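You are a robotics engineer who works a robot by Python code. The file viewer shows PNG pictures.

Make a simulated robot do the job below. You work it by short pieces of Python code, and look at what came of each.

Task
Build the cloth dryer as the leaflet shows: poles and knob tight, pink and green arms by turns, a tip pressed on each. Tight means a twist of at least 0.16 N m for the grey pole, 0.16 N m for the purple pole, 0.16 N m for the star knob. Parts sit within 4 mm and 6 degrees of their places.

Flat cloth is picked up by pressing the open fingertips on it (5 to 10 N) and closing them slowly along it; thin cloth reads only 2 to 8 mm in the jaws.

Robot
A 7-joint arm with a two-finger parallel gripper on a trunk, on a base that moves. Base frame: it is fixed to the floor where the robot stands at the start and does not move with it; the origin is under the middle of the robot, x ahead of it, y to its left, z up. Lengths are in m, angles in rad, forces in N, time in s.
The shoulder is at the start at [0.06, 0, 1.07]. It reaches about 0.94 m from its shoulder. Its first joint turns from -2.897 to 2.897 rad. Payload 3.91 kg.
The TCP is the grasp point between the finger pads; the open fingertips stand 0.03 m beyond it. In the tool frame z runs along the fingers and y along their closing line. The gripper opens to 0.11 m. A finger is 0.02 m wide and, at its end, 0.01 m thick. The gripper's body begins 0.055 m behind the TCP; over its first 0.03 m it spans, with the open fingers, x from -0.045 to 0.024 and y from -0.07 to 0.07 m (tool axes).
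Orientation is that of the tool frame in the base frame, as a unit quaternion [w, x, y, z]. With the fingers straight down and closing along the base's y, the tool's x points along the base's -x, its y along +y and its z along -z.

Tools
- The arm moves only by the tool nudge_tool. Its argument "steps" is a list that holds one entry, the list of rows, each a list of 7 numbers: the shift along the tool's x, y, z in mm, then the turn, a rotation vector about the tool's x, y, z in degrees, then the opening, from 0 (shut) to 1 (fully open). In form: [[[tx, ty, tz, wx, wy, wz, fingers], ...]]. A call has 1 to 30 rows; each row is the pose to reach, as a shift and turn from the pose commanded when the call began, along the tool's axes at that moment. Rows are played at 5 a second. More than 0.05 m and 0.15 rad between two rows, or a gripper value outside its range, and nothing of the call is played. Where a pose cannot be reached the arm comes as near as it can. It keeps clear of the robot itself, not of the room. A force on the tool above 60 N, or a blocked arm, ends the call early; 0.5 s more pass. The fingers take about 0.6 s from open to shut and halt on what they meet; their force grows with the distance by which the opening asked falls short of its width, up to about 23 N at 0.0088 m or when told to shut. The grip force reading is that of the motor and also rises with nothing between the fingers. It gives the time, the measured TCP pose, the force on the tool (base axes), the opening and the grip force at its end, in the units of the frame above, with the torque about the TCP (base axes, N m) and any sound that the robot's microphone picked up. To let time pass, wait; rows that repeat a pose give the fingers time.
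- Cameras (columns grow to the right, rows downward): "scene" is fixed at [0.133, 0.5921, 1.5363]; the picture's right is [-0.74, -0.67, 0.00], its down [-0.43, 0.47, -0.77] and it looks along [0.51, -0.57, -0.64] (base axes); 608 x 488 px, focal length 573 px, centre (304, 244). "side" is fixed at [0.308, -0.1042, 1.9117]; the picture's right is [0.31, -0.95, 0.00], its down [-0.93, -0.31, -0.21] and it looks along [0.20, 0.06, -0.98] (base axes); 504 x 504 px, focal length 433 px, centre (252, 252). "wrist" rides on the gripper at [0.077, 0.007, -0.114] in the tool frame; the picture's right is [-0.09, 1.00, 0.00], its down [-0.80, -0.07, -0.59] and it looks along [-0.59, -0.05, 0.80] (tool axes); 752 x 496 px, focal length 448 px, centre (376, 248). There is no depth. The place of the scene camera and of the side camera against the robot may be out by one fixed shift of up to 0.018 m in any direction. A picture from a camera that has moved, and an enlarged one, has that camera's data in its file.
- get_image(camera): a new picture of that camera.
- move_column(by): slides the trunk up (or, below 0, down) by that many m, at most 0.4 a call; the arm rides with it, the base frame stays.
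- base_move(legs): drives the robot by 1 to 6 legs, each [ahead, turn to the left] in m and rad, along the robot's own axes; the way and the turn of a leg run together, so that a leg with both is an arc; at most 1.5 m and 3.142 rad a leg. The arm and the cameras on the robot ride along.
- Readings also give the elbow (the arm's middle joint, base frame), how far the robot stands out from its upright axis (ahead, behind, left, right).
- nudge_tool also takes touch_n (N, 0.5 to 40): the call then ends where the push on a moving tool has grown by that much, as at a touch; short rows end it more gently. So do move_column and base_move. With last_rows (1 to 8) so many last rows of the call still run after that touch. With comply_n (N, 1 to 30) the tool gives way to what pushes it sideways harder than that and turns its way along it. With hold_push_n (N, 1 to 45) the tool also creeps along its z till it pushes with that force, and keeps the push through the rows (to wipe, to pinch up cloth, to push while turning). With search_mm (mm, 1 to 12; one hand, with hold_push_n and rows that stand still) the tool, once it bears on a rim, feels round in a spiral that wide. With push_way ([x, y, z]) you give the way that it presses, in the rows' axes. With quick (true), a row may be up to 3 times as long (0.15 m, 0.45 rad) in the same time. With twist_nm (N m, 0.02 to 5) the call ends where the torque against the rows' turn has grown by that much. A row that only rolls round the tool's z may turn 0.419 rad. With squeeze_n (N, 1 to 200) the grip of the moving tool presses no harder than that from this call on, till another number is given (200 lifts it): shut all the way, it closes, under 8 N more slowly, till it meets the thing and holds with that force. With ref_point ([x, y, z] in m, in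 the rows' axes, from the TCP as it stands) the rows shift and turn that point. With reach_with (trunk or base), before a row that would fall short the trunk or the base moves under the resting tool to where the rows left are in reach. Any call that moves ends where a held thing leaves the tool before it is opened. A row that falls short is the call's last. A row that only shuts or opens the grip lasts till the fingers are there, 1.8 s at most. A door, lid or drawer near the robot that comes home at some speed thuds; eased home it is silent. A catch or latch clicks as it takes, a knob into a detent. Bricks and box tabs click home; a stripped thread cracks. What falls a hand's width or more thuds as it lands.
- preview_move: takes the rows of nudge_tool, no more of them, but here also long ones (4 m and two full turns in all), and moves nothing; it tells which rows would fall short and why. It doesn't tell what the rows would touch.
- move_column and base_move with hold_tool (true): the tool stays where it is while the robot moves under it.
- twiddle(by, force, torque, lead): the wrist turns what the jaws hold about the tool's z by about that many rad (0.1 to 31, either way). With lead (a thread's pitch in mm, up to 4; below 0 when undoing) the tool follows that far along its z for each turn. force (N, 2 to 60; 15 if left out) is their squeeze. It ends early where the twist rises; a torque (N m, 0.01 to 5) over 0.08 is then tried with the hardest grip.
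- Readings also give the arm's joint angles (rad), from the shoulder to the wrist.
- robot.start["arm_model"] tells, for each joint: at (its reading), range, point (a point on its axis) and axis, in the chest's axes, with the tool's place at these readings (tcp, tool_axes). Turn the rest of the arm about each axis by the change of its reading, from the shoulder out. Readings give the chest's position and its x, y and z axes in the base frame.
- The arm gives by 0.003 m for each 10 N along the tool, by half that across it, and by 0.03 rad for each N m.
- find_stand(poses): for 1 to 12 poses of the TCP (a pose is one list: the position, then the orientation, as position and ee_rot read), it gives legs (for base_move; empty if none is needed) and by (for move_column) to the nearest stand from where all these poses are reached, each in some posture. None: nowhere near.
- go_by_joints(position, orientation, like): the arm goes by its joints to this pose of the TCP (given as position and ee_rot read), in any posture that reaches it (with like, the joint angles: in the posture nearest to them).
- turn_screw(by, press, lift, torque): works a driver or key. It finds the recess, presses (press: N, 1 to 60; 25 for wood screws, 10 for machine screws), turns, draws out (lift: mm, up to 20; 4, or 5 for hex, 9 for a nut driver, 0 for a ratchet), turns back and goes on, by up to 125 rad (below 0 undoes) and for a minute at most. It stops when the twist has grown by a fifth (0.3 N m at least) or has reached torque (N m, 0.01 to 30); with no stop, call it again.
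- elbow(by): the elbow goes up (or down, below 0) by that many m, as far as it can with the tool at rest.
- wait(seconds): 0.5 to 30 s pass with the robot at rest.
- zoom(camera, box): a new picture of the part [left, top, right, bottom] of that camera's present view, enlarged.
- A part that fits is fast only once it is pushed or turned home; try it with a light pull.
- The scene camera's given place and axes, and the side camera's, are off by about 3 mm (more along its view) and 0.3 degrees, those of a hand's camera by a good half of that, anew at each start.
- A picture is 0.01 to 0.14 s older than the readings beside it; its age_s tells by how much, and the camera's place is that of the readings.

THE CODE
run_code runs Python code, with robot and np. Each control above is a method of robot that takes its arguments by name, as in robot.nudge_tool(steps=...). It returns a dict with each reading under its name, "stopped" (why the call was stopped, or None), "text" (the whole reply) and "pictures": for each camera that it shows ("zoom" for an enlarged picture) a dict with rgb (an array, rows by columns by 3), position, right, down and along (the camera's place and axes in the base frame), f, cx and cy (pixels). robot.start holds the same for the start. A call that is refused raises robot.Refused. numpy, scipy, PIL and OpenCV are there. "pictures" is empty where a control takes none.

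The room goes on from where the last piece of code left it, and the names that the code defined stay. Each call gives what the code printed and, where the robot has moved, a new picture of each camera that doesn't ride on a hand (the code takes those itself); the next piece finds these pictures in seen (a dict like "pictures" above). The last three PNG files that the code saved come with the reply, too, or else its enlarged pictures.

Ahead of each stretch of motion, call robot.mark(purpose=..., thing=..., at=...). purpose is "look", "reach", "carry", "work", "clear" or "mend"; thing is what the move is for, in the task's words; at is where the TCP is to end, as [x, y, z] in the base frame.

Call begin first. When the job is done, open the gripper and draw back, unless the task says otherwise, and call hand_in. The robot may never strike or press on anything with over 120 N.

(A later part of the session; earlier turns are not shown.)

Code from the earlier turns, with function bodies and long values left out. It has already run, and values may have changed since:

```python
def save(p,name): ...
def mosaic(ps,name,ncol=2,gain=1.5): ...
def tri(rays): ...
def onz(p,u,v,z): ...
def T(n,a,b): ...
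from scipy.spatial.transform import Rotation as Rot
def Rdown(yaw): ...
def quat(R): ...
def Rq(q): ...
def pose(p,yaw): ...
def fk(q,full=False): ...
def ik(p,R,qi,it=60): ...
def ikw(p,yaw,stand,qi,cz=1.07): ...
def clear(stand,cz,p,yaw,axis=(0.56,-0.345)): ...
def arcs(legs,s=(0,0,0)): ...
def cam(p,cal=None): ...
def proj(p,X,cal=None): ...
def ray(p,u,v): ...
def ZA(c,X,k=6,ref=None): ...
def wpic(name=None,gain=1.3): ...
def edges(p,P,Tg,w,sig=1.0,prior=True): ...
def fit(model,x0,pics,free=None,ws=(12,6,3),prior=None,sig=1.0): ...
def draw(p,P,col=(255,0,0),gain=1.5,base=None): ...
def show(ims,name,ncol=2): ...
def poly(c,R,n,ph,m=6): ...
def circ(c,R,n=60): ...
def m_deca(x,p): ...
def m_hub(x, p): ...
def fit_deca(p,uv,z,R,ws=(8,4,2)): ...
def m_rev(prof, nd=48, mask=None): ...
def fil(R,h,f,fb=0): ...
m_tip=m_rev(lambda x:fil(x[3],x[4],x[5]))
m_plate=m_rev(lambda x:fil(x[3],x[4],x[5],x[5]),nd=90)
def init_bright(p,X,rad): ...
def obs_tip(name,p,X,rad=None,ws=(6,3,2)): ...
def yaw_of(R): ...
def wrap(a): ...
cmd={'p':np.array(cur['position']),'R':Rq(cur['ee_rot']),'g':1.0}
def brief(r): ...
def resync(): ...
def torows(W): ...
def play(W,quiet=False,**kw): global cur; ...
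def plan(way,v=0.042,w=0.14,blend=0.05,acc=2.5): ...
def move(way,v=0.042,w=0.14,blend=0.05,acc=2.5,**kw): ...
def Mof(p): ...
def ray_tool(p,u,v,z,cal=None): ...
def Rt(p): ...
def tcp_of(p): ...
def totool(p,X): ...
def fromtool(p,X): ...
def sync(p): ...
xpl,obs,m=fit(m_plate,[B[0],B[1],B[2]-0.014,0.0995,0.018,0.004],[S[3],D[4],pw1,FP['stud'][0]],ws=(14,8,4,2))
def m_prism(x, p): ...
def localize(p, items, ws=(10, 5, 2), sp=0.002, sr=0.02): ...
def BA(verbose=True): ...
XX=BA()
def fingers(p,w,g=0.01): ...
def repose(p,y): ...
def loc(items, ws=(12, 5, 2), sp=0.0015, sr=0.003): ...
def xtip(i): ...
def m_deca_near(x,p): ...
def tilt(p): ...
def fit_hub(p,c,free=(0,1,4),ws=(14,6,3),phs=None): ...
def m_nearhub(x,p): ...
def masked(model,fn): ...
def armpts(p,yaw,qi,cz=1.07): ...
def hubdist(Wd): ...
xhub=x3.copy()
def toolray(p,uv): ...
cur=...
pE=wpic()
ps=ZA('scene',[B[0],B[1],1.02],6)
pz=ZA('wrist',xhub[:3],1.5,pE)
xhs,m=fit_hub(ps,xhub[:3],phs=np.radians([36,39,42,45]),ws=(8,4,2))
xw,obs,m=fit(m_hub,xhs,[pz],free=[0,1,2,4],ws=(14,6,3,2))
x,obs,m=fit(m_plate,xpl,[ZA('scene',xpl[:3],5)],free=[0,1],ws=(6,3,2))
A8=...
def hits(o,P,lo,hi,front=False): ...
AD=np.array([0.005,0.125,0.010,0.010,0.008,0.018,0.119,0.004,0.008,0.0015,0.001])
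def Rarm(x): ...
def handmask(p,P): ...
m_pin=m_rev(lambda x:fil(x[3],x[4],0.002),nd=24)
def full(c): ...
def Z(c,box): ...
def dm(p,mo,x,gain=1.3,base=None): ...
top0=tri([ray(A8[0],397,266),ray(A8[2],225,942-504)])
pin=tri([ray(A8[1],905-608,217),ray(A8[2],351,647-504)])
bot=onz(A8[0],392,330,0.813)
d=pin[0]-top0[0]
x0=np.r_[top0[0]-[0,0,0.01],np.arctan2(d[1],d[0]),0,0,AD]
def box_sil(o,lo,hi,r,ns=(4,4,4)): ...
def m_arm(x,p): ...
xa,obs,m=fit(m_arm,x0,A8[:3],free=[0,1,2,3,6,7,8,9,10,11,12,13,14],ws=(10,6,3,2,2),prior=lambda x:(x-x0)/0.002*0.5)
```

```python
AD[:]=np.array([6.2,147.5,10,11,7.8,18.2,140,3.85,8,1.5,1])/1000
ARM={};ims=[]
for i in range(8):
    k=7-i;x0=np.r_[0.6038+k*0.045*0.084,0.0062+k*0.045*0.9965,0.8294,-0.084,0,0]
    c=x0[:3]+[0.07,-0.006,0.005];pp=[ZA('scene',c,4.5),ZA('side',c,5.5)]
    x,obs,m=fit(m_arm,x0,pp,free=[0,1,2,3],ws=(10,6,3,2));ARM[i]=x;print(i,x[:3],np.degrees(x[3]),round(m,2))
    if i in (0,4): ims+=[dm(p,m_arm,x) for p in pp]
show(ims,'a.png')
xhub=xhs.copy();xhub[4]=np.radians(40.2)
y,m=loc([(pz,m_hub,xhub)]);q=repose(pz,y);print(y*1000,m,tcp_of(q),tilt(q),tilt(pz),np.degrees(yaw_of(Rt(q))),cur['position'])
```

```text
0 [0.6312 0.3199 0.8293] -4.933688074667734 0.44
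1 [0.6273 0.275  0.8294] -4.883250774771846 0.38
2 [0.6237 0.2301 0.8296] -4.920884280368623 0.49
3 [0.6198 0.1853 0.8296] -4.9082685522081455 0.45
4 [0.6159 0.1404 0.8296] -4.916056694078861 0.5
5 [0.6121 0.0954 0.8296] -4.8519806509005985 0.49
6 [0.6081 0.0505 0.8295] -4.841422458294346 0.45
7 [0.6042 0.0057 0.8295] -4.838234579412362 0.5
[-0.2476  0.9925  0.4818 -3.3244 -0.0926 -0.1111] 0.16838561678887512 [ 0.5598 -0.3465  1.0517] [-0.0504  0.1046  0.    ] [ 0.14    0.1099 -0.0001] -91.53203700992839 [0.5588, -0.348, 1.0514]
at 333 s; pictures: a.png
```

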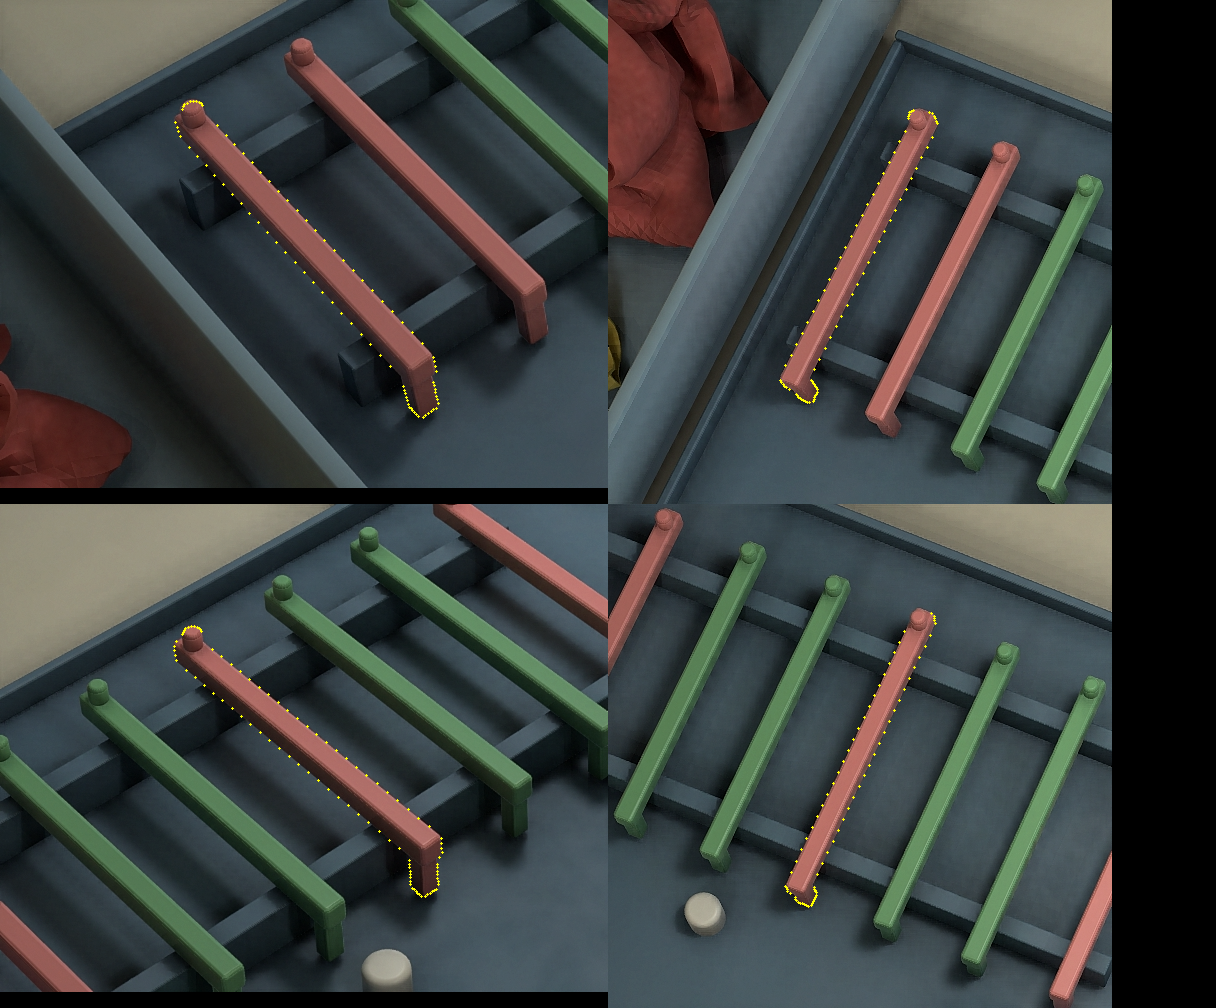

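```python
cmd['p']=tcp_of(q);cmd['R']=Rt(q);cmd['yaw']=yaw_of(Rt(q));cmd['g']=0.385
UG=0.006;ZG=0.0315
def gpos(x): return x[:3]+np.array([np.cos(x[3])*UG,np.sin(x[3])*UG,ZG])
i=7;g=gpos(ARM[i])
robot.mark(purpose='reach',thing='pink arm',at=[float(v) for v in g])
move([(*cmd['p'][:2],1.10,cmd['yaw']+0.08,0.385),(g[0]-0.01,g[1]-0.07,1.05,ARM[i][3]-0.2,0.27),(g[0],g[1],0.95,ARM[i][3],0.27),(g[0],g[1],0.884)],blend=0.035)
pf=wpic();pz=ZA('wrist',ARM[i][:3]+[0.02,0,0],2.5,pf);ps=ZA('scene',ARM[i][:3]+[0.04,0,0],5)
x0=np.r_[ARM[i],AD]
x,obs,m=fit(m_arm,x0,[pz],free=[0,1,3],ws=(16,8,4));print(x[:6],m)
x,obs,m=fit(m_arm,x,[pz],free=[0,1,2,3,6,8,9,10,11,15,16],ws=(6,3,2),prior=lambda x:(x-x0)/0.001*0.5);print(x[:6],x[6:]*1000,m,totool(pz,x[:3]),tcp_of(pz)-cmd['p'],tilt(pz))
show([dm(pz,m_arm,x,1),pf['rgb'],dm(ps,m_arm,ARM[i])],'a.png')
```

```text
t 336.9 pos [0.6095, 0.0075, 0.8858] yaw -5.0 err mm [-0.6  2.3  1.8] deg [ 0.12  0.11 -0.21] F [1.0, 0.1, 0.4] T [0.04, -0.03, 0.01] w 0.0292 gf 0.0 q [-0.42  0.53 -0.17  2.11  0.18  0.51  0.1 ] cz 1.0692 STOP None
   > joints allow a turn about the tool's z of: [3.665, -4.189]
[ 0.6049  0.0059  0.8295 -0.0841  0.      0.    ] 0.22662413242031246
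[ 0.6048  0.0059  0.8297 -0.0832  0.      0.    ] [  5.6988 147.5     10.0842  10.9529   7.9584  17.9217 140.       3.85
   8.       1.9038   0.7697] 0.1077987528929317 [ 0.0048 -0.0017  0.0562] [-0.0003  0.0018  0.0018] [0.1244 0.0376 0.0001]
at 337 s; pictures: scene, side, a.png
```

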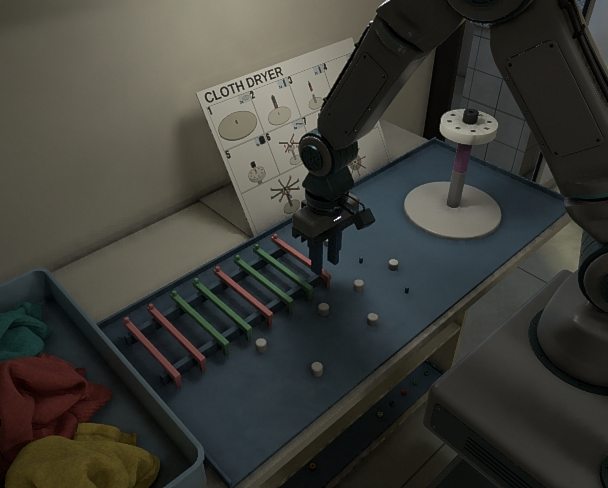

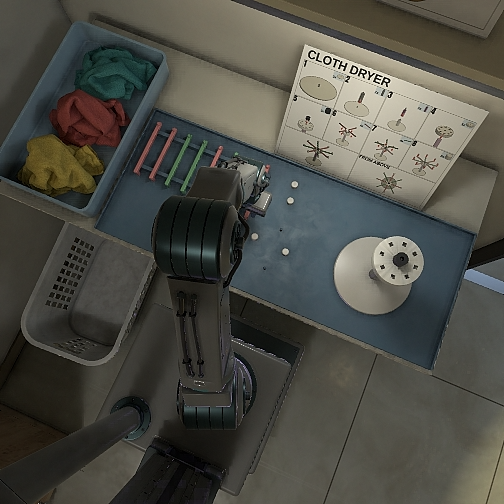

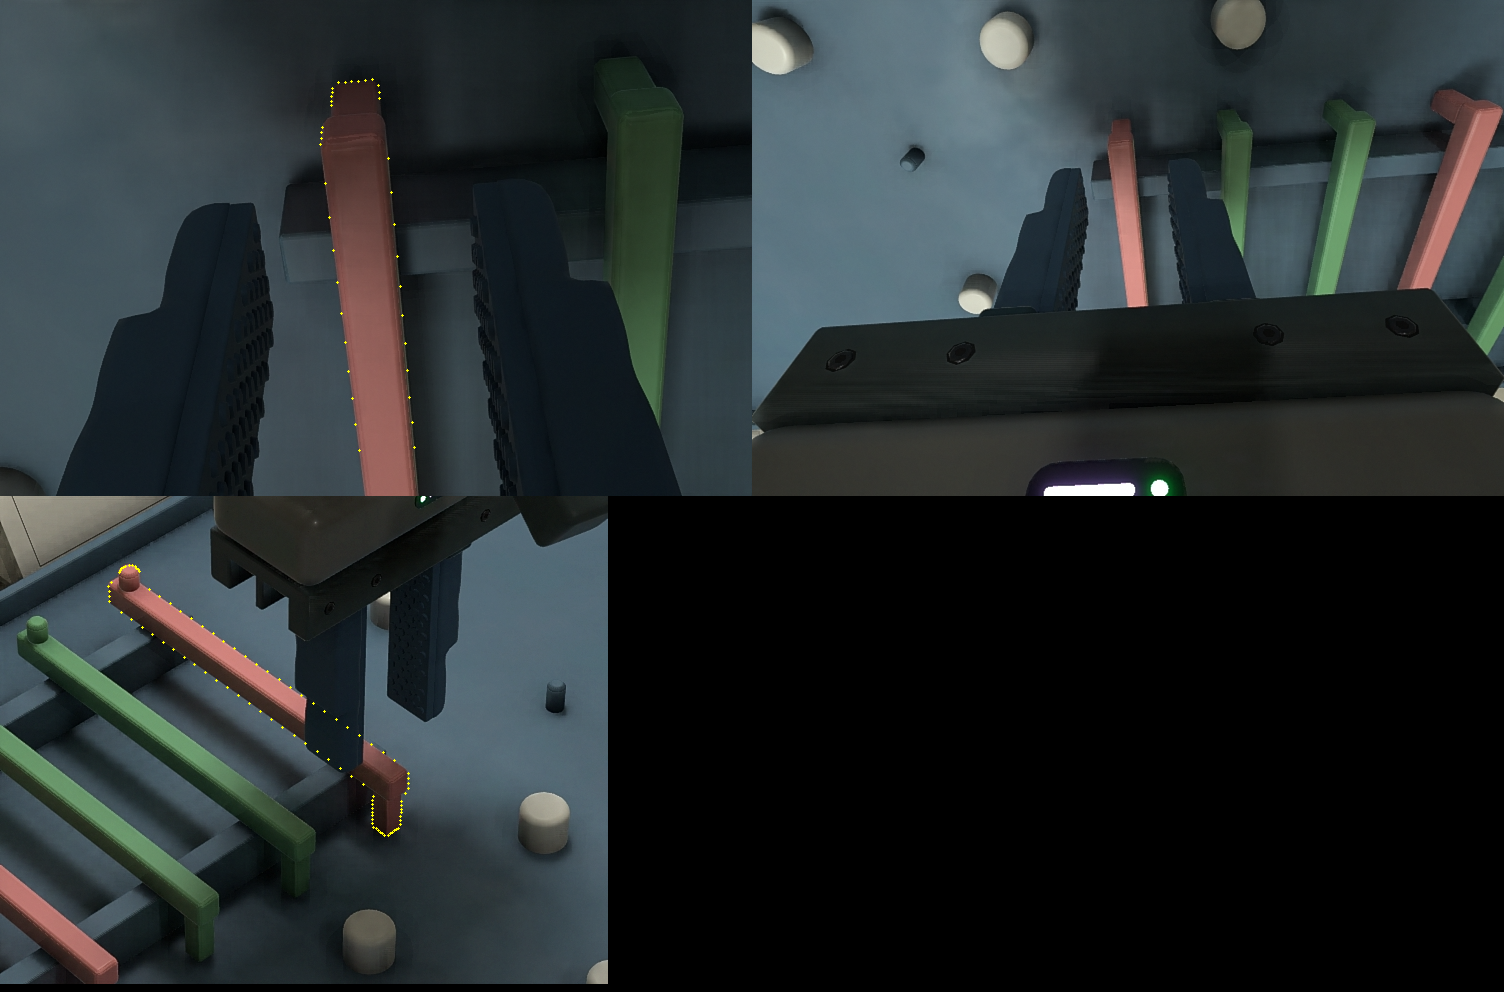

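```python
AD[:]=np.array([5.9,147.5,10.05,11,8.0,18.0,140,3.85,8,1.9,0.8])/1000
RACK=set(range(8));TRAY=set(range(8))
def vis_tip(x,p):
    P,Tg,v=m_tip(x,p);return P,Tg,v&~handmask(p,P)
def look_rack(i,name=None):
    pf=wpic();pz=ZA('wrist',ARM[i][:3]+[0.02,0,0],2.5,pf)
    its=[(pz,m_arm,ARM[i])]+[(pf,m_arm,ARM[j]) for j in RACK if j!=i and abs(j-i)<=3]
    for j in TRAY:
        u,v=proj(pf,XX['tip%d'%j])
        if 20<u<730 and 15<v<280: its.append((pf,vis_tip,xtip(j)))
    y,m=loc(its,ws=(14,7,3,2));q=repose(pz,y)
    x,obs,m2=fit(m_arm,ARM[i],[q],free=[0,1,3],ws=(5,2))
    print('n',len(its),'y',np.round(y*1000,1),round(m,2),'true-cmd',np.round((tcp_of(q)-cmd['p'])*1000,1),'tilt',np.round(tilt(q),2),'dyaw',round(np.degrees(wrap(yaw_of(Rt(q))-cmd['yaw'])),2),'arm resid',np.round((x-ARM[i])[:4]*1000,1),round(m2,2))
    if name:
        qf=repose(pf,y);im=None
        for p,mo,xx in its: im=dm(qf,mo,xx,1,im)
        show([dm(q,m_arm,x,1),im],name)
    return q,x,m2
q,x,m2=look_rack(7,'a.png')
def grab_arm(i,q,x):
    cmd['p']=tcp_of(q);dy=wrap(yaw_of(Rt(q))-cmd['yaw']);cmd['yaw']+=dy;cmd['R']=Rot.from_euler('z',dy).as_matrix()@cmd['R']
    g=gpos(x);W=plan([(g[0],g[1],g[2]+0.008,x[3],0.24),(*g,x[3],0.2)],v=0.012,acc=1.5,blend=0.004)
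    t=[*g,x[3]];r=play(list(W)+[t+[0.1],t+[0],t+[0],t+[0]]);RACK.discard(i);return r
r=grab_arm(7,q,x)
pf=wpic();pz=ZA('wrist',ARM[7][:3]+[0.01,0,0],3,pf)
x,obs,m=fit(m_arm,ARM[7],[pz],free=[0,1,2,3],ws=(14,6,3,2));print(totool(pz,x[:3]),m)
show([dm(pz,m_arm,x,1.2),ZA('scene',ARM[7][:3]+[0.04,0,0],6)['rgb']],'b.png')
```

```text
n 6 y [-1.2 -0.1 -0.2 -1.2 -5.2 -3.7] 0.37 true-cmd [-1.5  1.7  1.6] tilt [ 0.05 -0.26 -0.  ] dyaw -0.27 arm resid [-0.1  0.   0.  -1.9] 0.11
t 338.8 pos [0.6106, 0.0041, 0.8596] yaw -4.4 err mm [ 0.6 -1.1 -1.4] deg [0.23 0.1  0.59] F [-0.5, 0.7, 0.1] T [0.0, 0.0, -0.01] w 0.009 gf 22.9 q [-0.39  0.59 -0.15  2.11  0.19  0.46  0.08] cz 1.0692 STOP None
   > mean force: [-0.07, 0.01, 0.01]
   > joints allow a turn about the tool's z of: [3.84, -4.189]
[ 0.0062 -0.0001  0.032 ] 0.1782383974992679
at 339 s; pictures: scene, side, a.png, b.png
```

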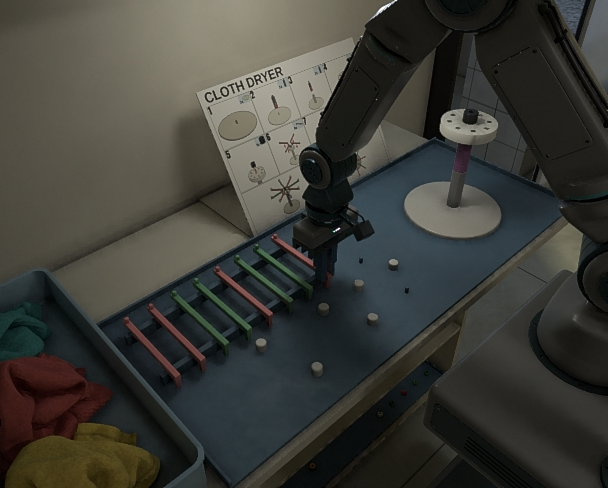

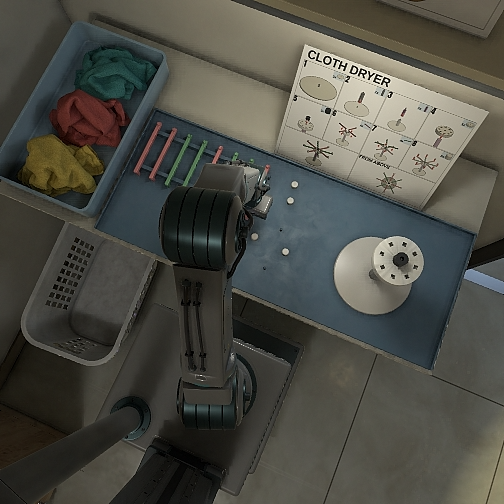

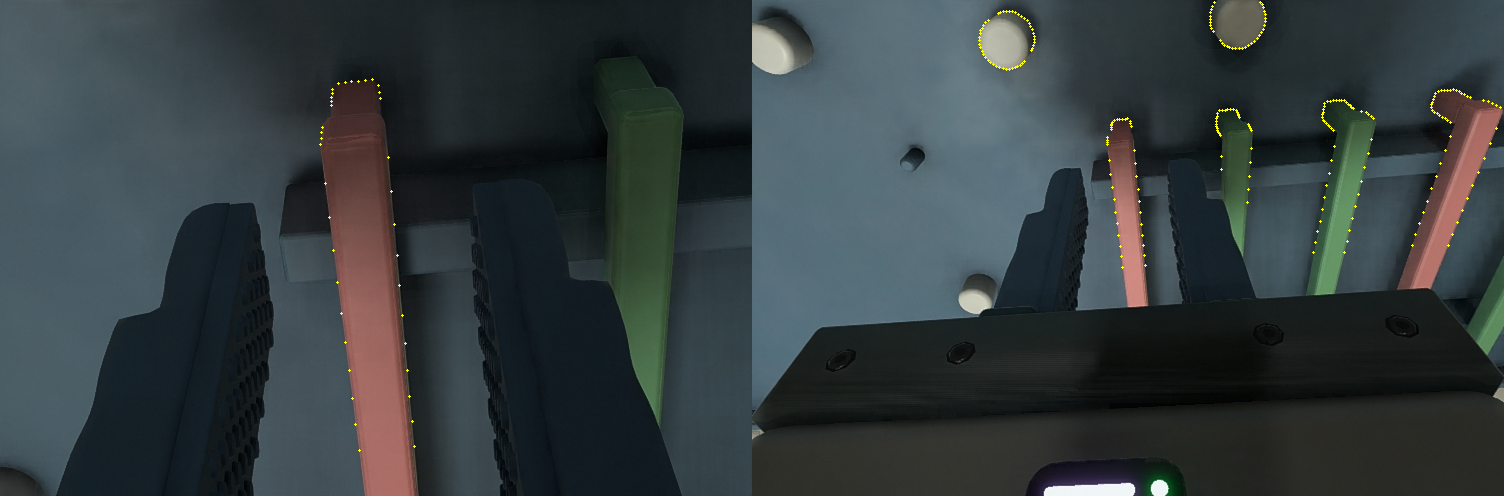

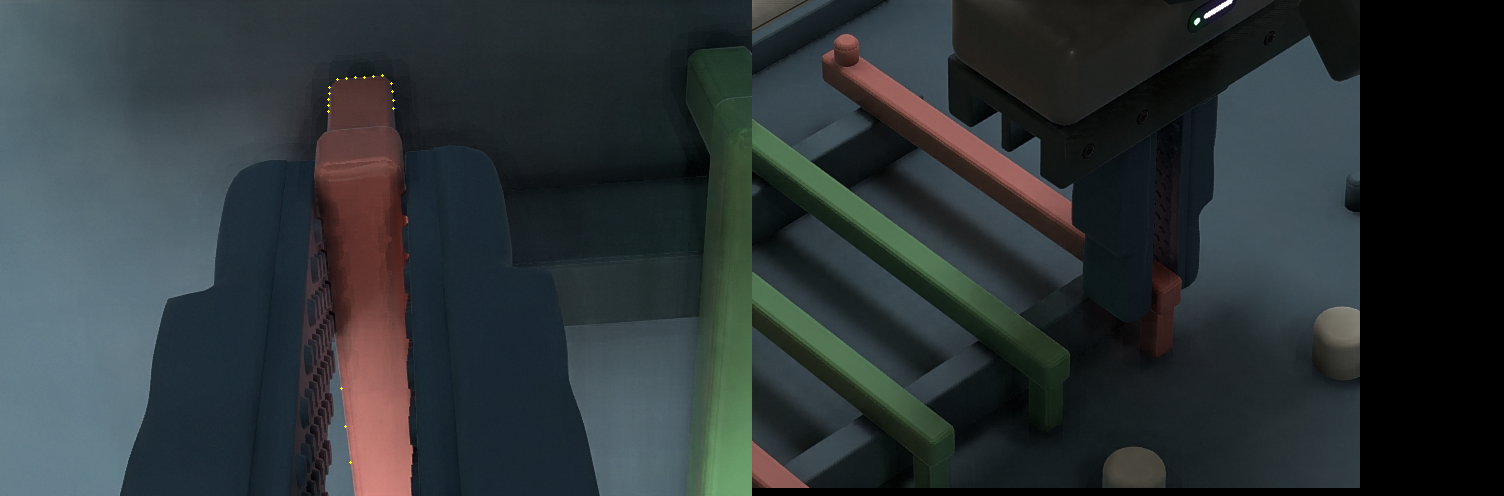

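```python
HELD=totool(pz,x[:3]).copy()
def hole(a): return xhub[:3]+xhub[5]*np.array([np.cos(a),np.sin(a),0])
def tcp_for(a,lift):
    return hole(a)+[0,0,lift]-Rdown(a)@HELD
HA={k:xhub[4]+k*np.pi/4 for k in range(-6,3)};print({k:round(np.degrees(a),1) for k,a in HA.items()})
a=HA[-1];t=tcp_for(a,0.022);g=cmd['p']
robot.mark(purpose='carry',thing='pink arm',at=[float(v) for v in tcp_for(a,0)])
move([(g[0],g[1],0.97,cmd['yaw'],0),(0.6,-0.14,1.105,a),(t[0],t[1],1.105,a),(*t,a)],blend=0.06)
def look_hub(a,name='a.png',extra=[]):
    pf=wpic();pz=ZA('wrist',xhub[:3]+0.5*(hole(a)-xhub[:3]),1.6,pf);pp=ZA('wrist',hole(a)+[0,0,0.008],4,pf)
    y,m=loc([(pz,vis_hub,xhub)]+[(pz,m_arm,x) for x in MOUNT.values()],ws=(14,7,3,2));q=repose(pz,y);qp=repose(pp,y)
    x0=np.r_[fromtool(q,HELD),yaw_of(Rt(q)),0,0]
    x,obs,m2=fit(m_arm,x0,[qp],free=[0,1],ws=(10,5,2))
    print('y',np.round(y*1000,1),round(m,2),'true-cmd',np.round((tcp_of(q)-cmd['p'])*1000,1),'tilt',np.round(tilt(q),2),'yaw-hole',round(np.degrees(wrap(yaw_of(Rt(q))-a)),2),'peg-hole',np.round((x[:3]-hole(a))*1000,2),'in tool',np.round(totool(q,x[:3])*1000,1),round(m2,2))
    return q,qp,x
def vis_hub(x,p):
    P,Tg,v=m_hub(x,p);o,_=cam(p)
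    v=v&~hits(o,P,x[:3]+[-0.0135,-0.0135,-0.001],x[:3]+[0.0135,0.0135,0.021])
    if p['cam']=='wrist': v&=~handmask(p,P)
    return P,Tg,v
MOUNT={}
q,qp,x=look_hub(a)
ps=ZA('scene',hole(a)+[0.05,0,0.01],5);pd=ZA('side',hole(a)+[0.05,0,0.01],5)
x2,obs,m=fit(m_arm,x,[ps,qp],free=[0,1,2,3,4],ws=(8,4,2));print('joint',(x2[:3]-hole(a))*1000,np.degrees(x2[3:6]),m)
show([dm(q,vis_hub,xhub,1),dm(qp,vis_hub,xhub,1,dm(qp,m_arm,x,1)),dm(ps,m_arm,x2,1),pd['rgb']],'a.png')
```

```text
{-6: np.float64(-229.8), -5: np.float64(-184.8), -4: np.float64(-139.8), -3: np.float64(-94.8), -2: np.float64(-49.8), -1: np.float64(-4.8), 0: np.float64(40.2), 1: np.float64(85.2), 2: np.float64(130.2)}
t 342.5 pos [0.6053, -0.3534, 1.0688] yaw -4.4 err mm [ 2.5 -2.5 -1.5] deg [0.23 0.1  0.44] F [-0.6, -0.3, -0.1] T [-0.02, 0.03, 0.01] w 0.009 gf 23.2 q [ 0.15  0.41 -0.45  1.69  0.2   1.09 -0.69] cz 1.0685 STOP None
   > joints allow a turn about the tool's z of: [4.363, -2.618]
y [ 0.9 -1.7  0.9 -0.8 -1.6 -0.9] 0.12 true-cmd [ 1.7 -2.9 -1.6] tilt [0.15 0.01 0.  ] yaw-hole 0.3 peg-hole [ 1.69 -2.84 20.41] in tool [ 6.2 -0.  32. ] 0.07
joint [ 1.6161 -2.8243 20.3719] [-4.1169 -0.3442  0.    ] 0.3801918615871307
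at 342 s; pictures: scene, side, a.png
```

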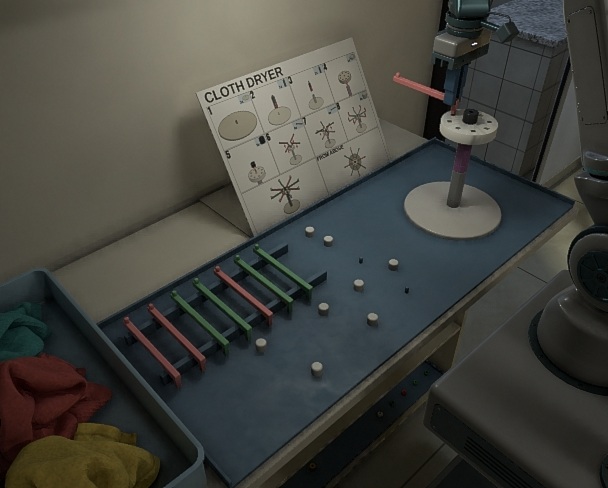

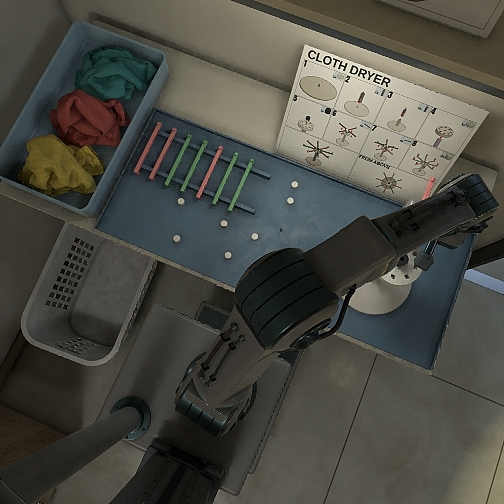

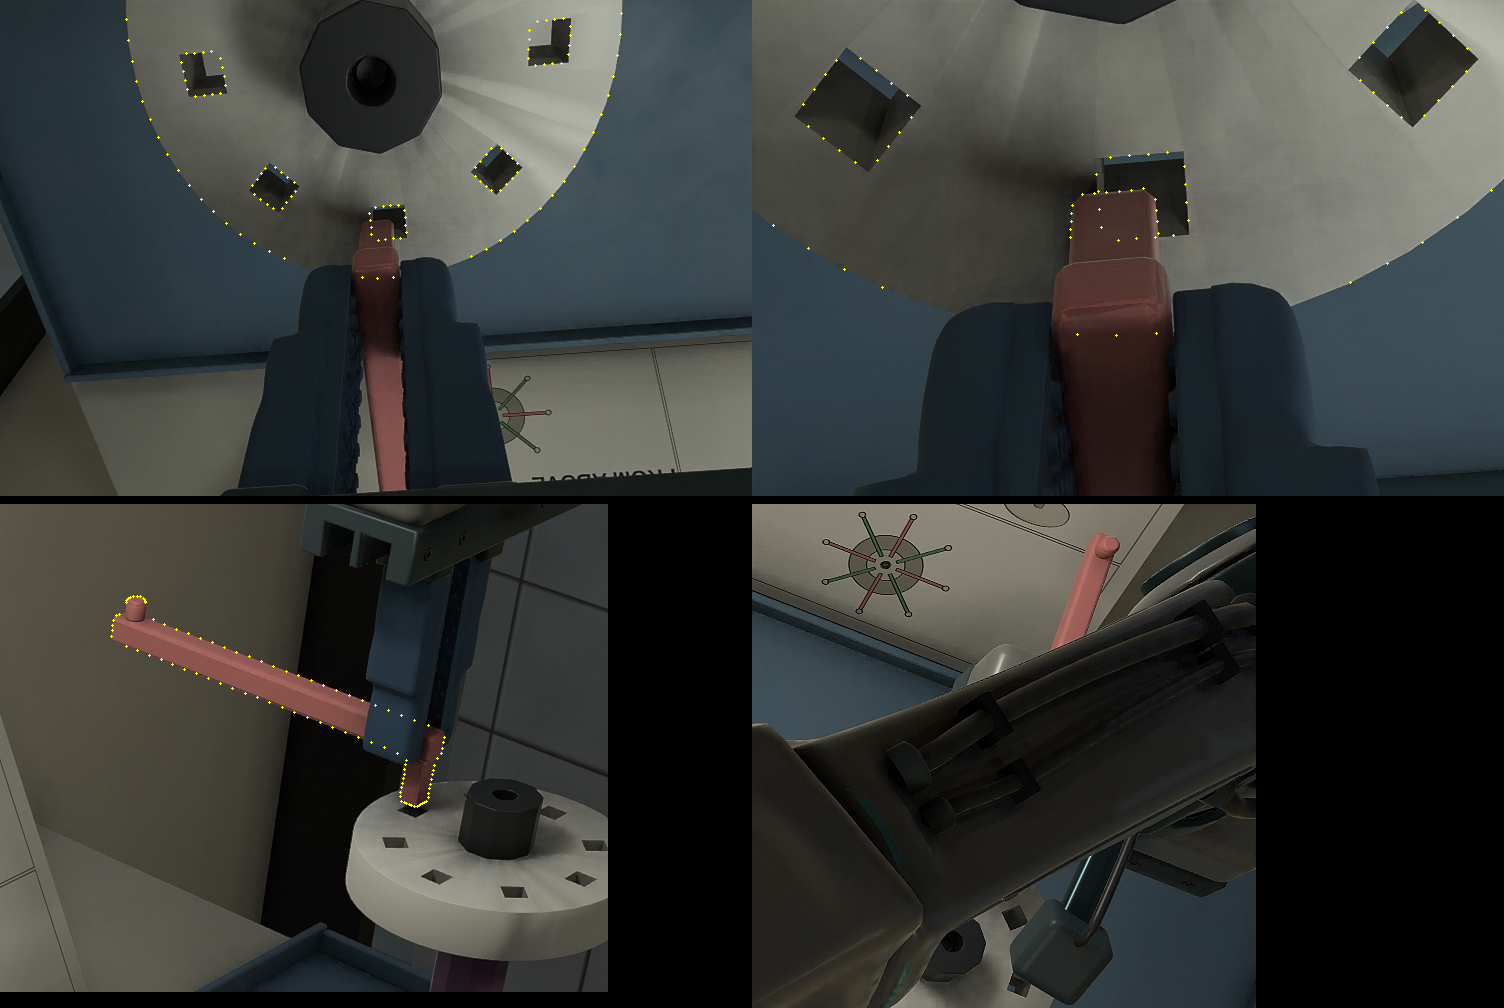

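```python
def setpose(q,ftilt=0.7):
    Rm=Rt(q);e=Rot.from_matrix(Rm@cmd['R'].T).as_rotvec()*[ftilt,ftilt,1]
    cmd['p']=tcp_of(q);cmd['R']=Rot.from_rotvec(e).as_matrix()@cmd['R'];cmd['yaw']+=wrap(yaw_of(cmd['R'])-cmd['yaw'])
HELD=totool(q,x[:3]).copy();setpose(q)
def insert(a,touch=6):
    z0=cmd['p'][2]-tcp_for(a,0)[2]
    hs=[max(z0-0.001,0.0205),0.020,0.0185,0.0165,0.014,0.011,0.008,0.005,0.003,0.001,-0.0005,-0.002,-0.0035]
    r=play([[*tcp_for(a,h),a,0] for h in hs],touch_n=touch)
    if r['stopped']: cmd['p'][2]=r['position'][2]
    return r
r=insert(a)
q,qp,x=look_hub(a);ps=ZA('scene',hole(a)+[0.03,0,0.01],6)
show([qp['rgb'],ps['rgb']],'a.png')
```

```text
t 345.2 pos [0.6038, -0.3506, 1.0468] yaw -4.9 err mm [1.  0.3 2. ] deg [ 0.23  0.1  -0.13] F [0.1, -0.1, 5.9] T [0.02, 0.08, 0.03] w 0.009 gf 23.1 q [ 0.16  0.43 -0.45  1.72  0.21  1.03 -0.69] cz 1.0686 STOP None
   > joints allow a turn about the tool's z of: [4.363, -2.618]
y [-0.2 -0.3 -0.1 -0.5 -0.6 -0.1] 0.14 true-cmd [-0.  -0.2  3.1] tilt [-0.01  0.08 -0.  ] yaw-hole -0.22 peg-hole [ 0.3  -0.97 -0.39] in tool [ 5.8 -0.8 32. ] 0.23
at 345 s; pictures: scene, side, a.png
```

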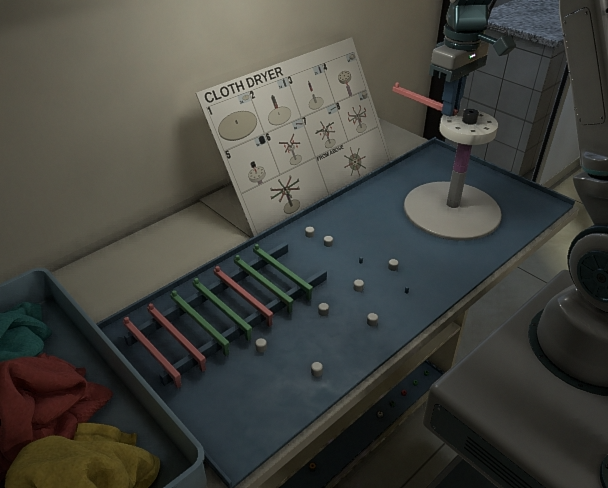

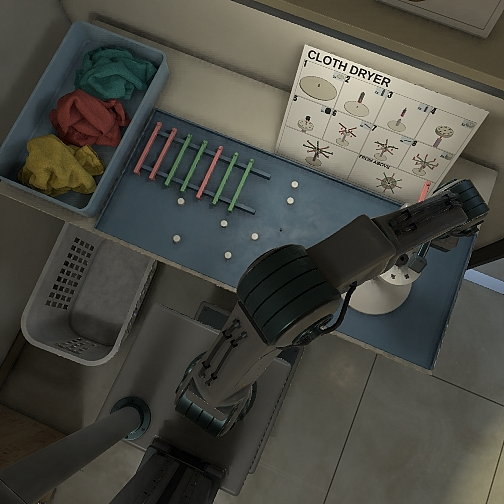

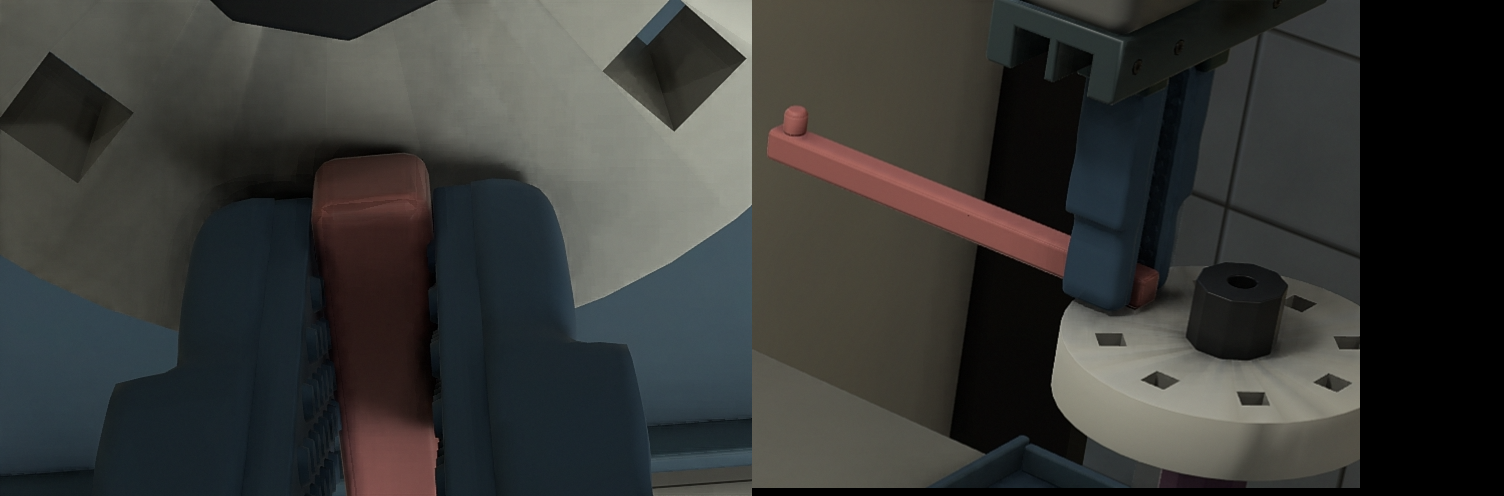

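```python
def arm_scene(a,x0=None,ps=None):
    ps=ps or ZA('scene',hole(a)+0.06*np.array([np.cos(a),np.sin(a),0.1]),5)
    x0=np.r_[hole(a),a,0,0] if x0 is None else x0
    x,obs,m=fit(m_arm_in,x0,[ps],free=[2,4],ws=(6,3,2));return x,m,ps
def m_arm_in(x,p):
    P,Tg,v=m_arm(x,p);return P,Tg,v&(P[:,2]>xhub[2]+0.0003)
x,m,ps=arm_scene(a);print('height',(x[2]-xhub[2])*1000,'pitch',np.degrees(x[4]),m)
robot.mark(purpose='work',thing='pink arm',at=[float(v) for v in tcp_for(a,0)])
r=play([[*tcp_for(a,h),a,0] for h in (-0.005,-0.0065,-0.0075,-0.0075,-0.0075)])
x,m,ps=arm_scene(a);print('height',(x[2]-xhub[2])*1000,'pitch',np.degrees(x[4]),m)
r=play([[*tcp_for(a,h),a,0] for h in (-0.004,-0.001,0.001,0.0015,0.0015,0.0015)])
x,m,ps=arm_scene(a);print('height',(x[2]-xhub[2])*1000,'pitch',np.degrees(x[4]),m)
show([dm(ps,m_arm_in,x,1.2)],'a.png',1)
```

```text
height 0.04409026277563122 pitch -0.13434009418460266 0.44249756236909393
t 346.3 pos [0.604, -0.3506, 1.0467] yaw -4.9 err mm [1.2 0.3 5.9] deg [ 0.12  0.11 -0.13] F [0.0, 0.5, 14.1] T [0.06, 0.14, 0.0] w 0.009 gf 23.2 q [ 0.16  0.43 -0.45  1.72  0.21  1.04 -0.69] cz 1.0689 STOP None
   > mean force: [0.83, 0.78, 14.26]
   > joints allow a turn about the tool's z of: [4.363, -2.618]
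height 0.07299281011308167 pitch -0.11606729678099127 0.6594392842051388
t 347.6 pos [0.604, -0.3496, 1.0482] yaw -4.9 err mm [ 1.2  1.3 -1.6] deg [ 0.23  0.1  -0.13] F [-0.5, -0.4, -1.7] T [0.03, 0.03, -0.04] w 0.009 gf 22.8 q [ 0.16  0.43 -0.45  1.72  0.21  1.04 -0.69] cz 1.0679 STOP None
   > mean force: [0.01, 0.17, -0.2]
   > joints allow a turn about the tool's z of: [4.363, -2.618]
height 2.0300787338989323 pitch -0.0878680294301605 0.4257129708000721
at 348 s; pictures: scene, side, a.png
```

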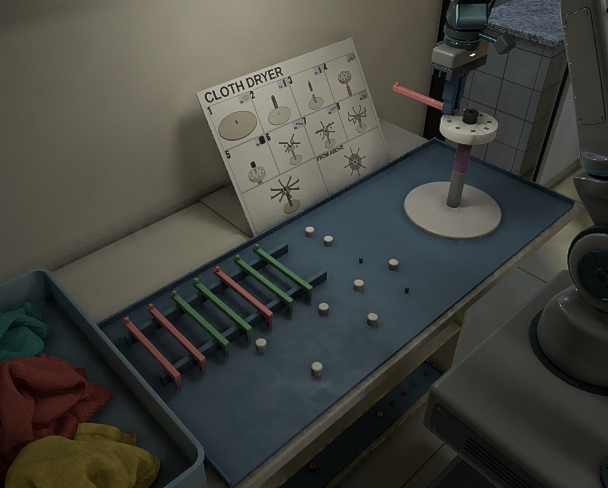

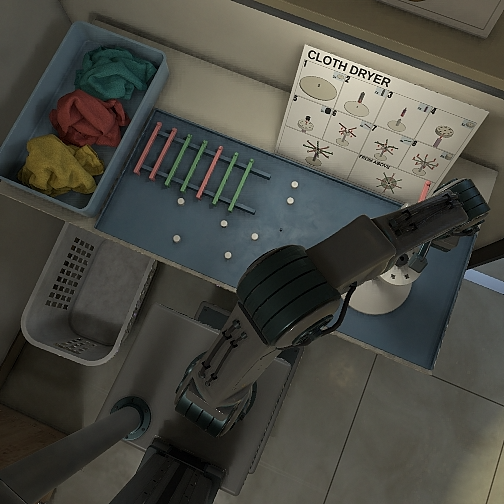

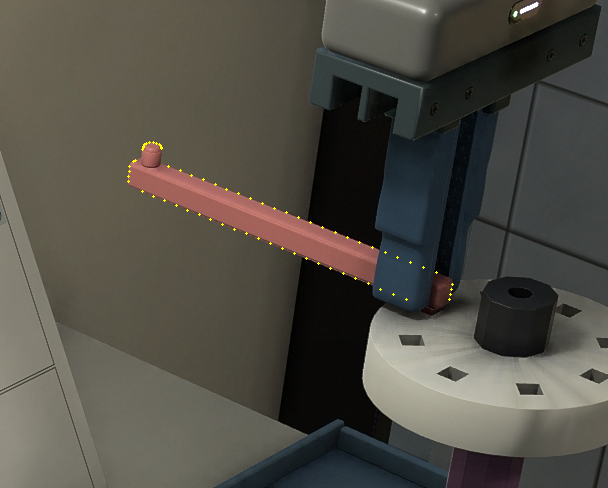

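```python
def release_arm(a,what,pre=[]):
    t=cmd['p'].copy();z=tcp_for(a,0)[2];zs=pre[-1][2] if pre else t[2]
    robot.mark(purpose='clear',thing=what,at=[float(t[0]),float(t[1]),float(z+0.035)])
    return play(pre+[[t[0],t[1],zs,a,0.18],[t[0],t[1],z,a,0.18],[t[0],t[1],z+0.004,a,0.18],[t[0],t[1],z+0.016,a,0.18],[t[0],t[1],z+0.035,a,0.18]])
def to_rack(i,what):
    g=gpos(ARM[i]);p=cmd['p'];ya=ARM[i][3];y0=cmd['yaw']
    robot.mark(purpose='reach',thing=what,at=[float(v) for v in g])
    big=abs(y0-ya)>1.7
    mid=np.array([0.60,-0.13,1.10]);f=np.linalg.norm(mid-p)/(np.linalg.norm(mid-p)+np.linalg.norm(g+[0,0,0.09]-mid))
    return move([(*mid,y0+(ya-y0)*f,0.27),(g[0],g[1],0.95,ya,0.27),(g[0],g[1],0.886)],v=0.046,w=0.148,blend=0.06,acc=2)
release_arm(a,'pink arm',pre=[[*tcp_for(a,h),a,0] for h in (-0.001,-0.002,-0.002)])
MOUNT[-1]=np.r_[hole(a),a,0,0]
to_rack(4,'pink arm')
q,x,m2=look_rack(4,'a.png')
def check_mounted(k,name=None):
    a=HA[k];c=hole(a)+0.07*np.array([np.cos(a),np.sin(a),0.1]);pp=[ZA('scene',c,5),ZA('side',c,5)]
    x0=np.r_[hole(a),a,0,0]
    x,obs,m=fit(m_arm_in,x0,pp,free=[0,1,2,3,4],ws=(14,8,4,2),prior=lambda x:(x[:3]-x0[:3])/0.0005)
    print('arm',k,'peg off',np.round((x[:3]-hole(a))*1000,1),'yaw',round(np.degrees(x[3]-a),2),'pitch',round(np.degrees(x[4]),2),round(m,2))
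    if name: show([dm(p,m_arm_in,x,1.2) for p in pp],name)
    return x
MOUNT[-1]=check_mounted(-1,'b.png')
```

```text
t 349.7 pos [0.6031, -0.3498, 1.083] yaw -4.9 err mm [ 0.3  1.1 -0.3] deg [ 0.12  0.11 -0.13] F [-0.3, 0.1, -0.4] T [0.0, -0.02, -0.01] w 0.0202 gf 0.1 q [ 0.15  0.39 -0.45  1.67  0.19  1.12 -0.67] cz 1.0679 STOP None
   > joints allow a turn about the tool's z of: [4.363, -2.618]
t 353.1 pos [0.6245, 0.1403, 0.8866] yaw -5.0 err mm [2.7 0.5 0.6] deg [ 0.11 -0.   -0.13] F [-0.8, 0.1, -0.2] T [0.0, 0.01, 0.01] w 0.0291 gf 0.0 q [-0.65  0.62 -0.12  1.92  0.12  0.61  0.43] cz 1.0681 STOP None
   > joints allow a turn about the tool's z of: [3.316, -4.363]
n 8 y [-0.6 -0.  -0.2  0.4  0.  -3.8] 0.36 true-cmd [1.7 0.5 0.7] tilt [-0.1  0.1 -0. ] dyaw -0.26 arm resid [-0.4  0.1  0.  -0.8] 0.16
arm -1 peg off [-0.2  0.7  1.2] yaw 0.01 pitch 2.25 0.33
at 353 s; pictures: scene, side, a.png, b.png
```

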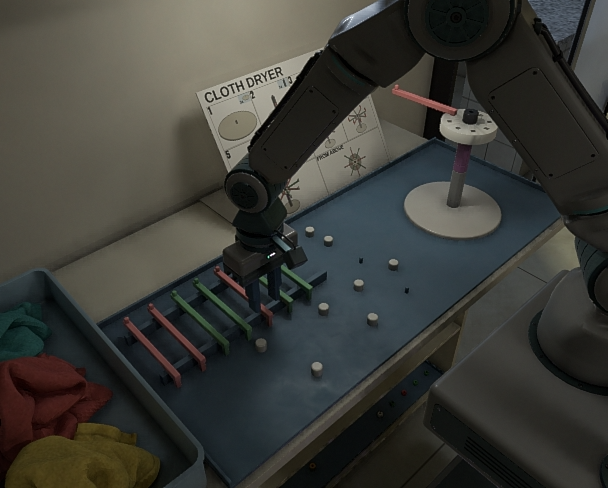

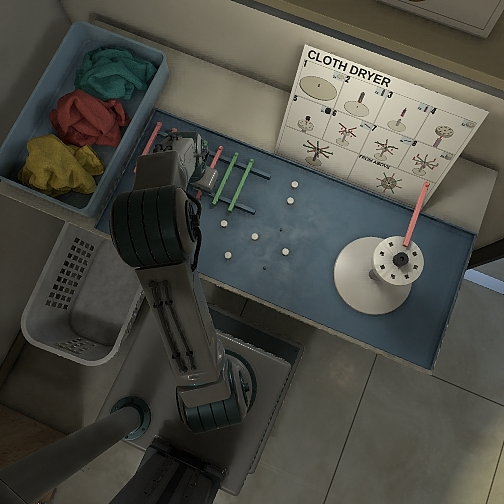

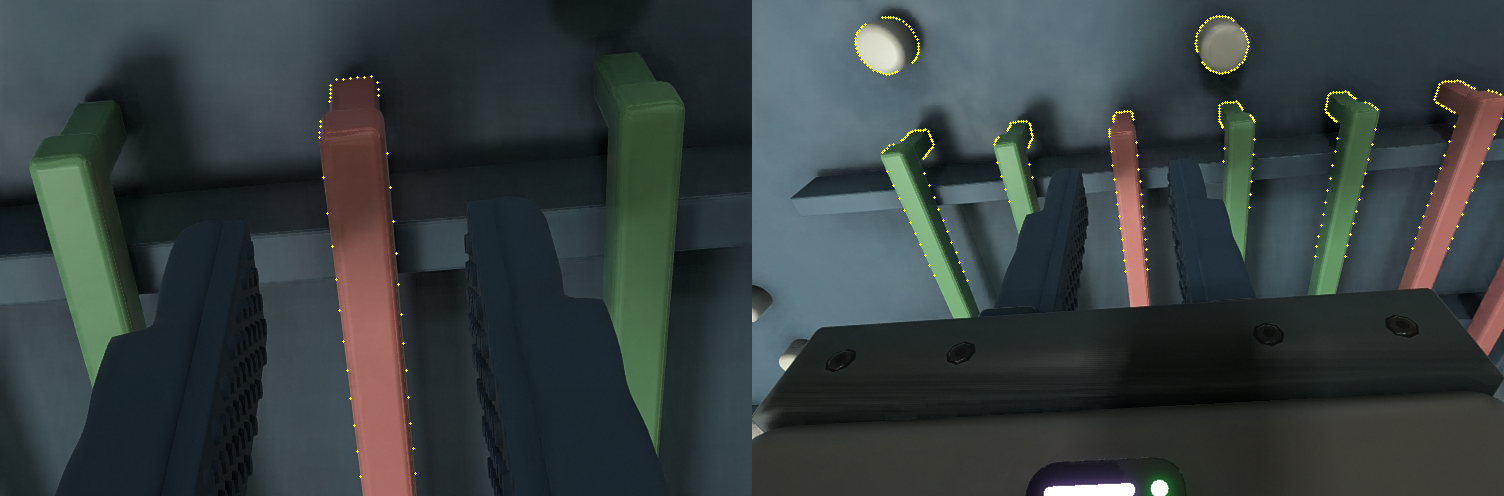

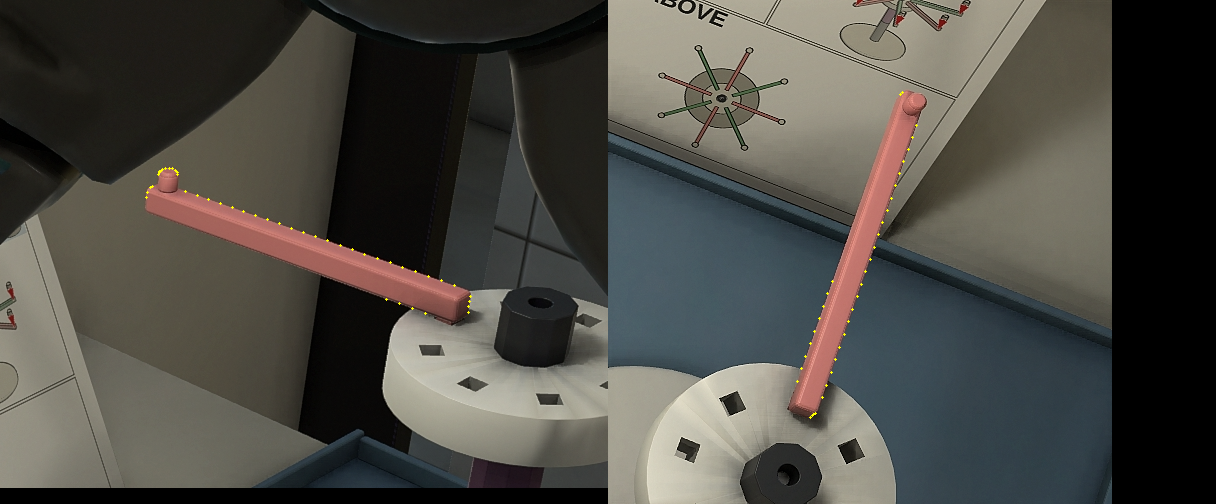

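```python
def boxpts(lo,hi,n=(3,3,3)):
    return np.stack(np.meshgrid(*[np.linspace(lo[i],hi[i],n[i]) for i in range(3)],indexing='ij'),-1).reshape(-1,3)
def handpts(g,held=None):
    w=g*0.055+ (0.005 if held=='arm' else 0.009 if held=='tip' else 0)
    P=[boxpts([-0.01,s*w,-0.055],[0.01,s*(w+0.012),0.03],(3,2,8)) for s in (-1,1)]
    P+=[boxpts([-0.045,-0.072,-0.115],[0.026,0.072,-0.052],(5,9,4)),boxpts([0.04,-0.02,-0.15],[0.112,0.03,-0.095],(5,3,4)),boxpts([-0.055,-0.06,-0.26],[0.055,0.06,-0.115],(5,5,8))]
    if held=='arm': P+=[boxpts([-0.142,-0.005,0.013],[0.012,0.005,0.032],(20,2,2)),boxpts([0.002,-0.004,0.032],[0.01,0.004,0.05],(2,2,3))]
    if held=='tip': P+=[boxpts([-0.009,-0.009,0.02],[0.009,0.009,0.036],(2,2,2))]
    return np.vstack(P)
LF0=np.array([0.806,-0.005,0.815]);LFu=np.array([-0.034,-0.417,0]);LFv=np.array([0.143,-0.011,0.26])
def clearance(P,R,g,held=None,skip=(),hubtoo=True):
    Q=handpts(g,held)@R.T+P;out={}
    for k in MOUNT:
        if k in skip: continue
        a=HA[k];L=(Q-hole(a))@Rot.from_euler('z',a).as_matrix()
        d=np.maximum(np.maximum([-0.006,-0.005,-0.006]-L,L-[0.148,0.005,0.011]),0);d2=np.maximum(np.maximum([0.131,-0.009,0]-L,L-[0.149,0.009,0.026 if k in CAPPED else 0.018]),0)
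        out['arm%d'%k]=min(np.linalg.norm(d,axis=1).min(),np.linalg.norm(d2,axis=1).min())
    rr=np.linalg.norm(Q[:,:2]-xhub[:2],axis=1)
    if hubtoo: out['hub']=np.hypot(np.maximum(rr-0.052,0),np.maximum(np.maximum(Q[:,2]-1.0163,0.996-Q[:,2]),0)).min()
    out['knob']=np.hypot(np.maximum(rr-0.014,0),np.maximum(Q[:,2]-1.037,0)).min()
    s=np.clip((Q-LF0)@LFu/(LFu@LFu),0,1);t=np.clip((Q-LF0)@LFv/(LFv@LFv),0,1);out['leaflet']=np.linalg.norm(Q-LF0-s[:,None]*LFu-t[:,None]*LFv,axis=1).min()
    out['bin']=np.hypot(np.maximum(0.38-0.08*(Q[:,0]-0.49)-Q[:,1],0),np.maximum(Q[:,2]-0.89,0)).min()
    return out
CAPPED=set()
def check(W,held=None,skip=(),Rf=None):
    W=np.array(W);W=np.vstack([np.linspace(W[i],W[i+1],4)[:-1] for i in range(len(W)-1)]+[W[-1:]]);best={}
    for j,w in enumerate(W):
        for k,v in clearance(w[:3],(Rf or (lambda w:Rdown(w[3])))(w),w[4],held,skip).items():
            if k not in best or v<best[k][0]: best[k]=(v,j/3)
    print('rows',(len(W)-1)//3+1,'clear mm',{k:(round(v*1000),round(j)) for k,(v,j) in best.items() if v<0.04})
    return best
def carry_plan(a):
    g=cmd['p'].copy();t=tcp_for(a,0.024);y0=cmd['yaw']
    ym=min(g[1]-0.04,0.03);mid=np.array([g[0]+(t[0]-g[0])*(g[1]-ym)/(g[1]-t[1]),ym,1.105]);up=np.array([g[0],g[1],0.93])
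    l1=np.linalg.norm(mid-up);l2=np.linalg.norm(t[:2]-mid[:2]);f=l1/(l1+l2)
    return plan([(*up,y0+np.clip(a-y0,-0.1,0.1),0),(*mid,y0+(a-y0)*f),(t[0],t[1],1.105,a),(*t,a)],v=0.046,w=0.148,blend=0.06,acc=2)
def run(W,**kw):
    while len(W)>30:
        r=play(W[:30],**kw);W=W[30:]
        if r['stopped']: return r
    return play(W,**kw)
def held_arm():
    pf=wpic();pz=ZA('wrist',fromtool(pf,[0.006,0,0.04]),4,pf)
    x0=np.r_[fromtool(pz,[UG,0,0.0318]),yaw_of(Rt(pz)),0,0]
    x,obs,m=fit(m_arm,x0,[pz],free=[0,1],ws=(16,6,3,2));h=totool(pz,x[:3]);print('held',np.round(h*1000,1),round(m,2));return h
def grab_arm(i,q,x):
    setpose(q,0.5)
    g=gpos(x);W=plan([(g[0],g[1],g[2]+0.008,x[3],0.24),(*g,x[3],0.2)],v=0.012,acc=1.5,blend=0.004)
    t=[*g,x[3]];r=play(list(W)+[t+[0.1],t+[0],t+[0],t+[0]]);RACK.discard(i);return r
r=grab_arm(4,q,x);HELD=held_arm()
a=HA[-3];W=carry_plan(a);b=check(W,'arm');print(robot.preview_move(steps=[torows(W[:30])])['text'])
```

```text
t 355.2 pos [0.6199, 0.1405, 0.8602] yaw -4.5 err mm [-1.6  0.6 -0.9] deg [ 0.21 -0.47  0.49] F [0.0, -0.6, 0.4] T [-0.01, 0.0, -0.06] w 0.0087 gf 23.3 q [-0.64  0.66 -0.11  1.94  0.13  0.54  0.42] cz 1.0681 STOP None
   > mean force: [-0.23, -0.11, -0.21]
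   > joints allow a turn about the tool's z of: [3.316, -4.363]
held [ 5.1  0.1 31.8] 0.37
rows 18 clear mm {'arm-1': (34, 17), 'hub': (6, 17), 'knob': (9, 15)}
every row is in reach
at 355 s; pictures: scene, side, 284_zoom.png
```

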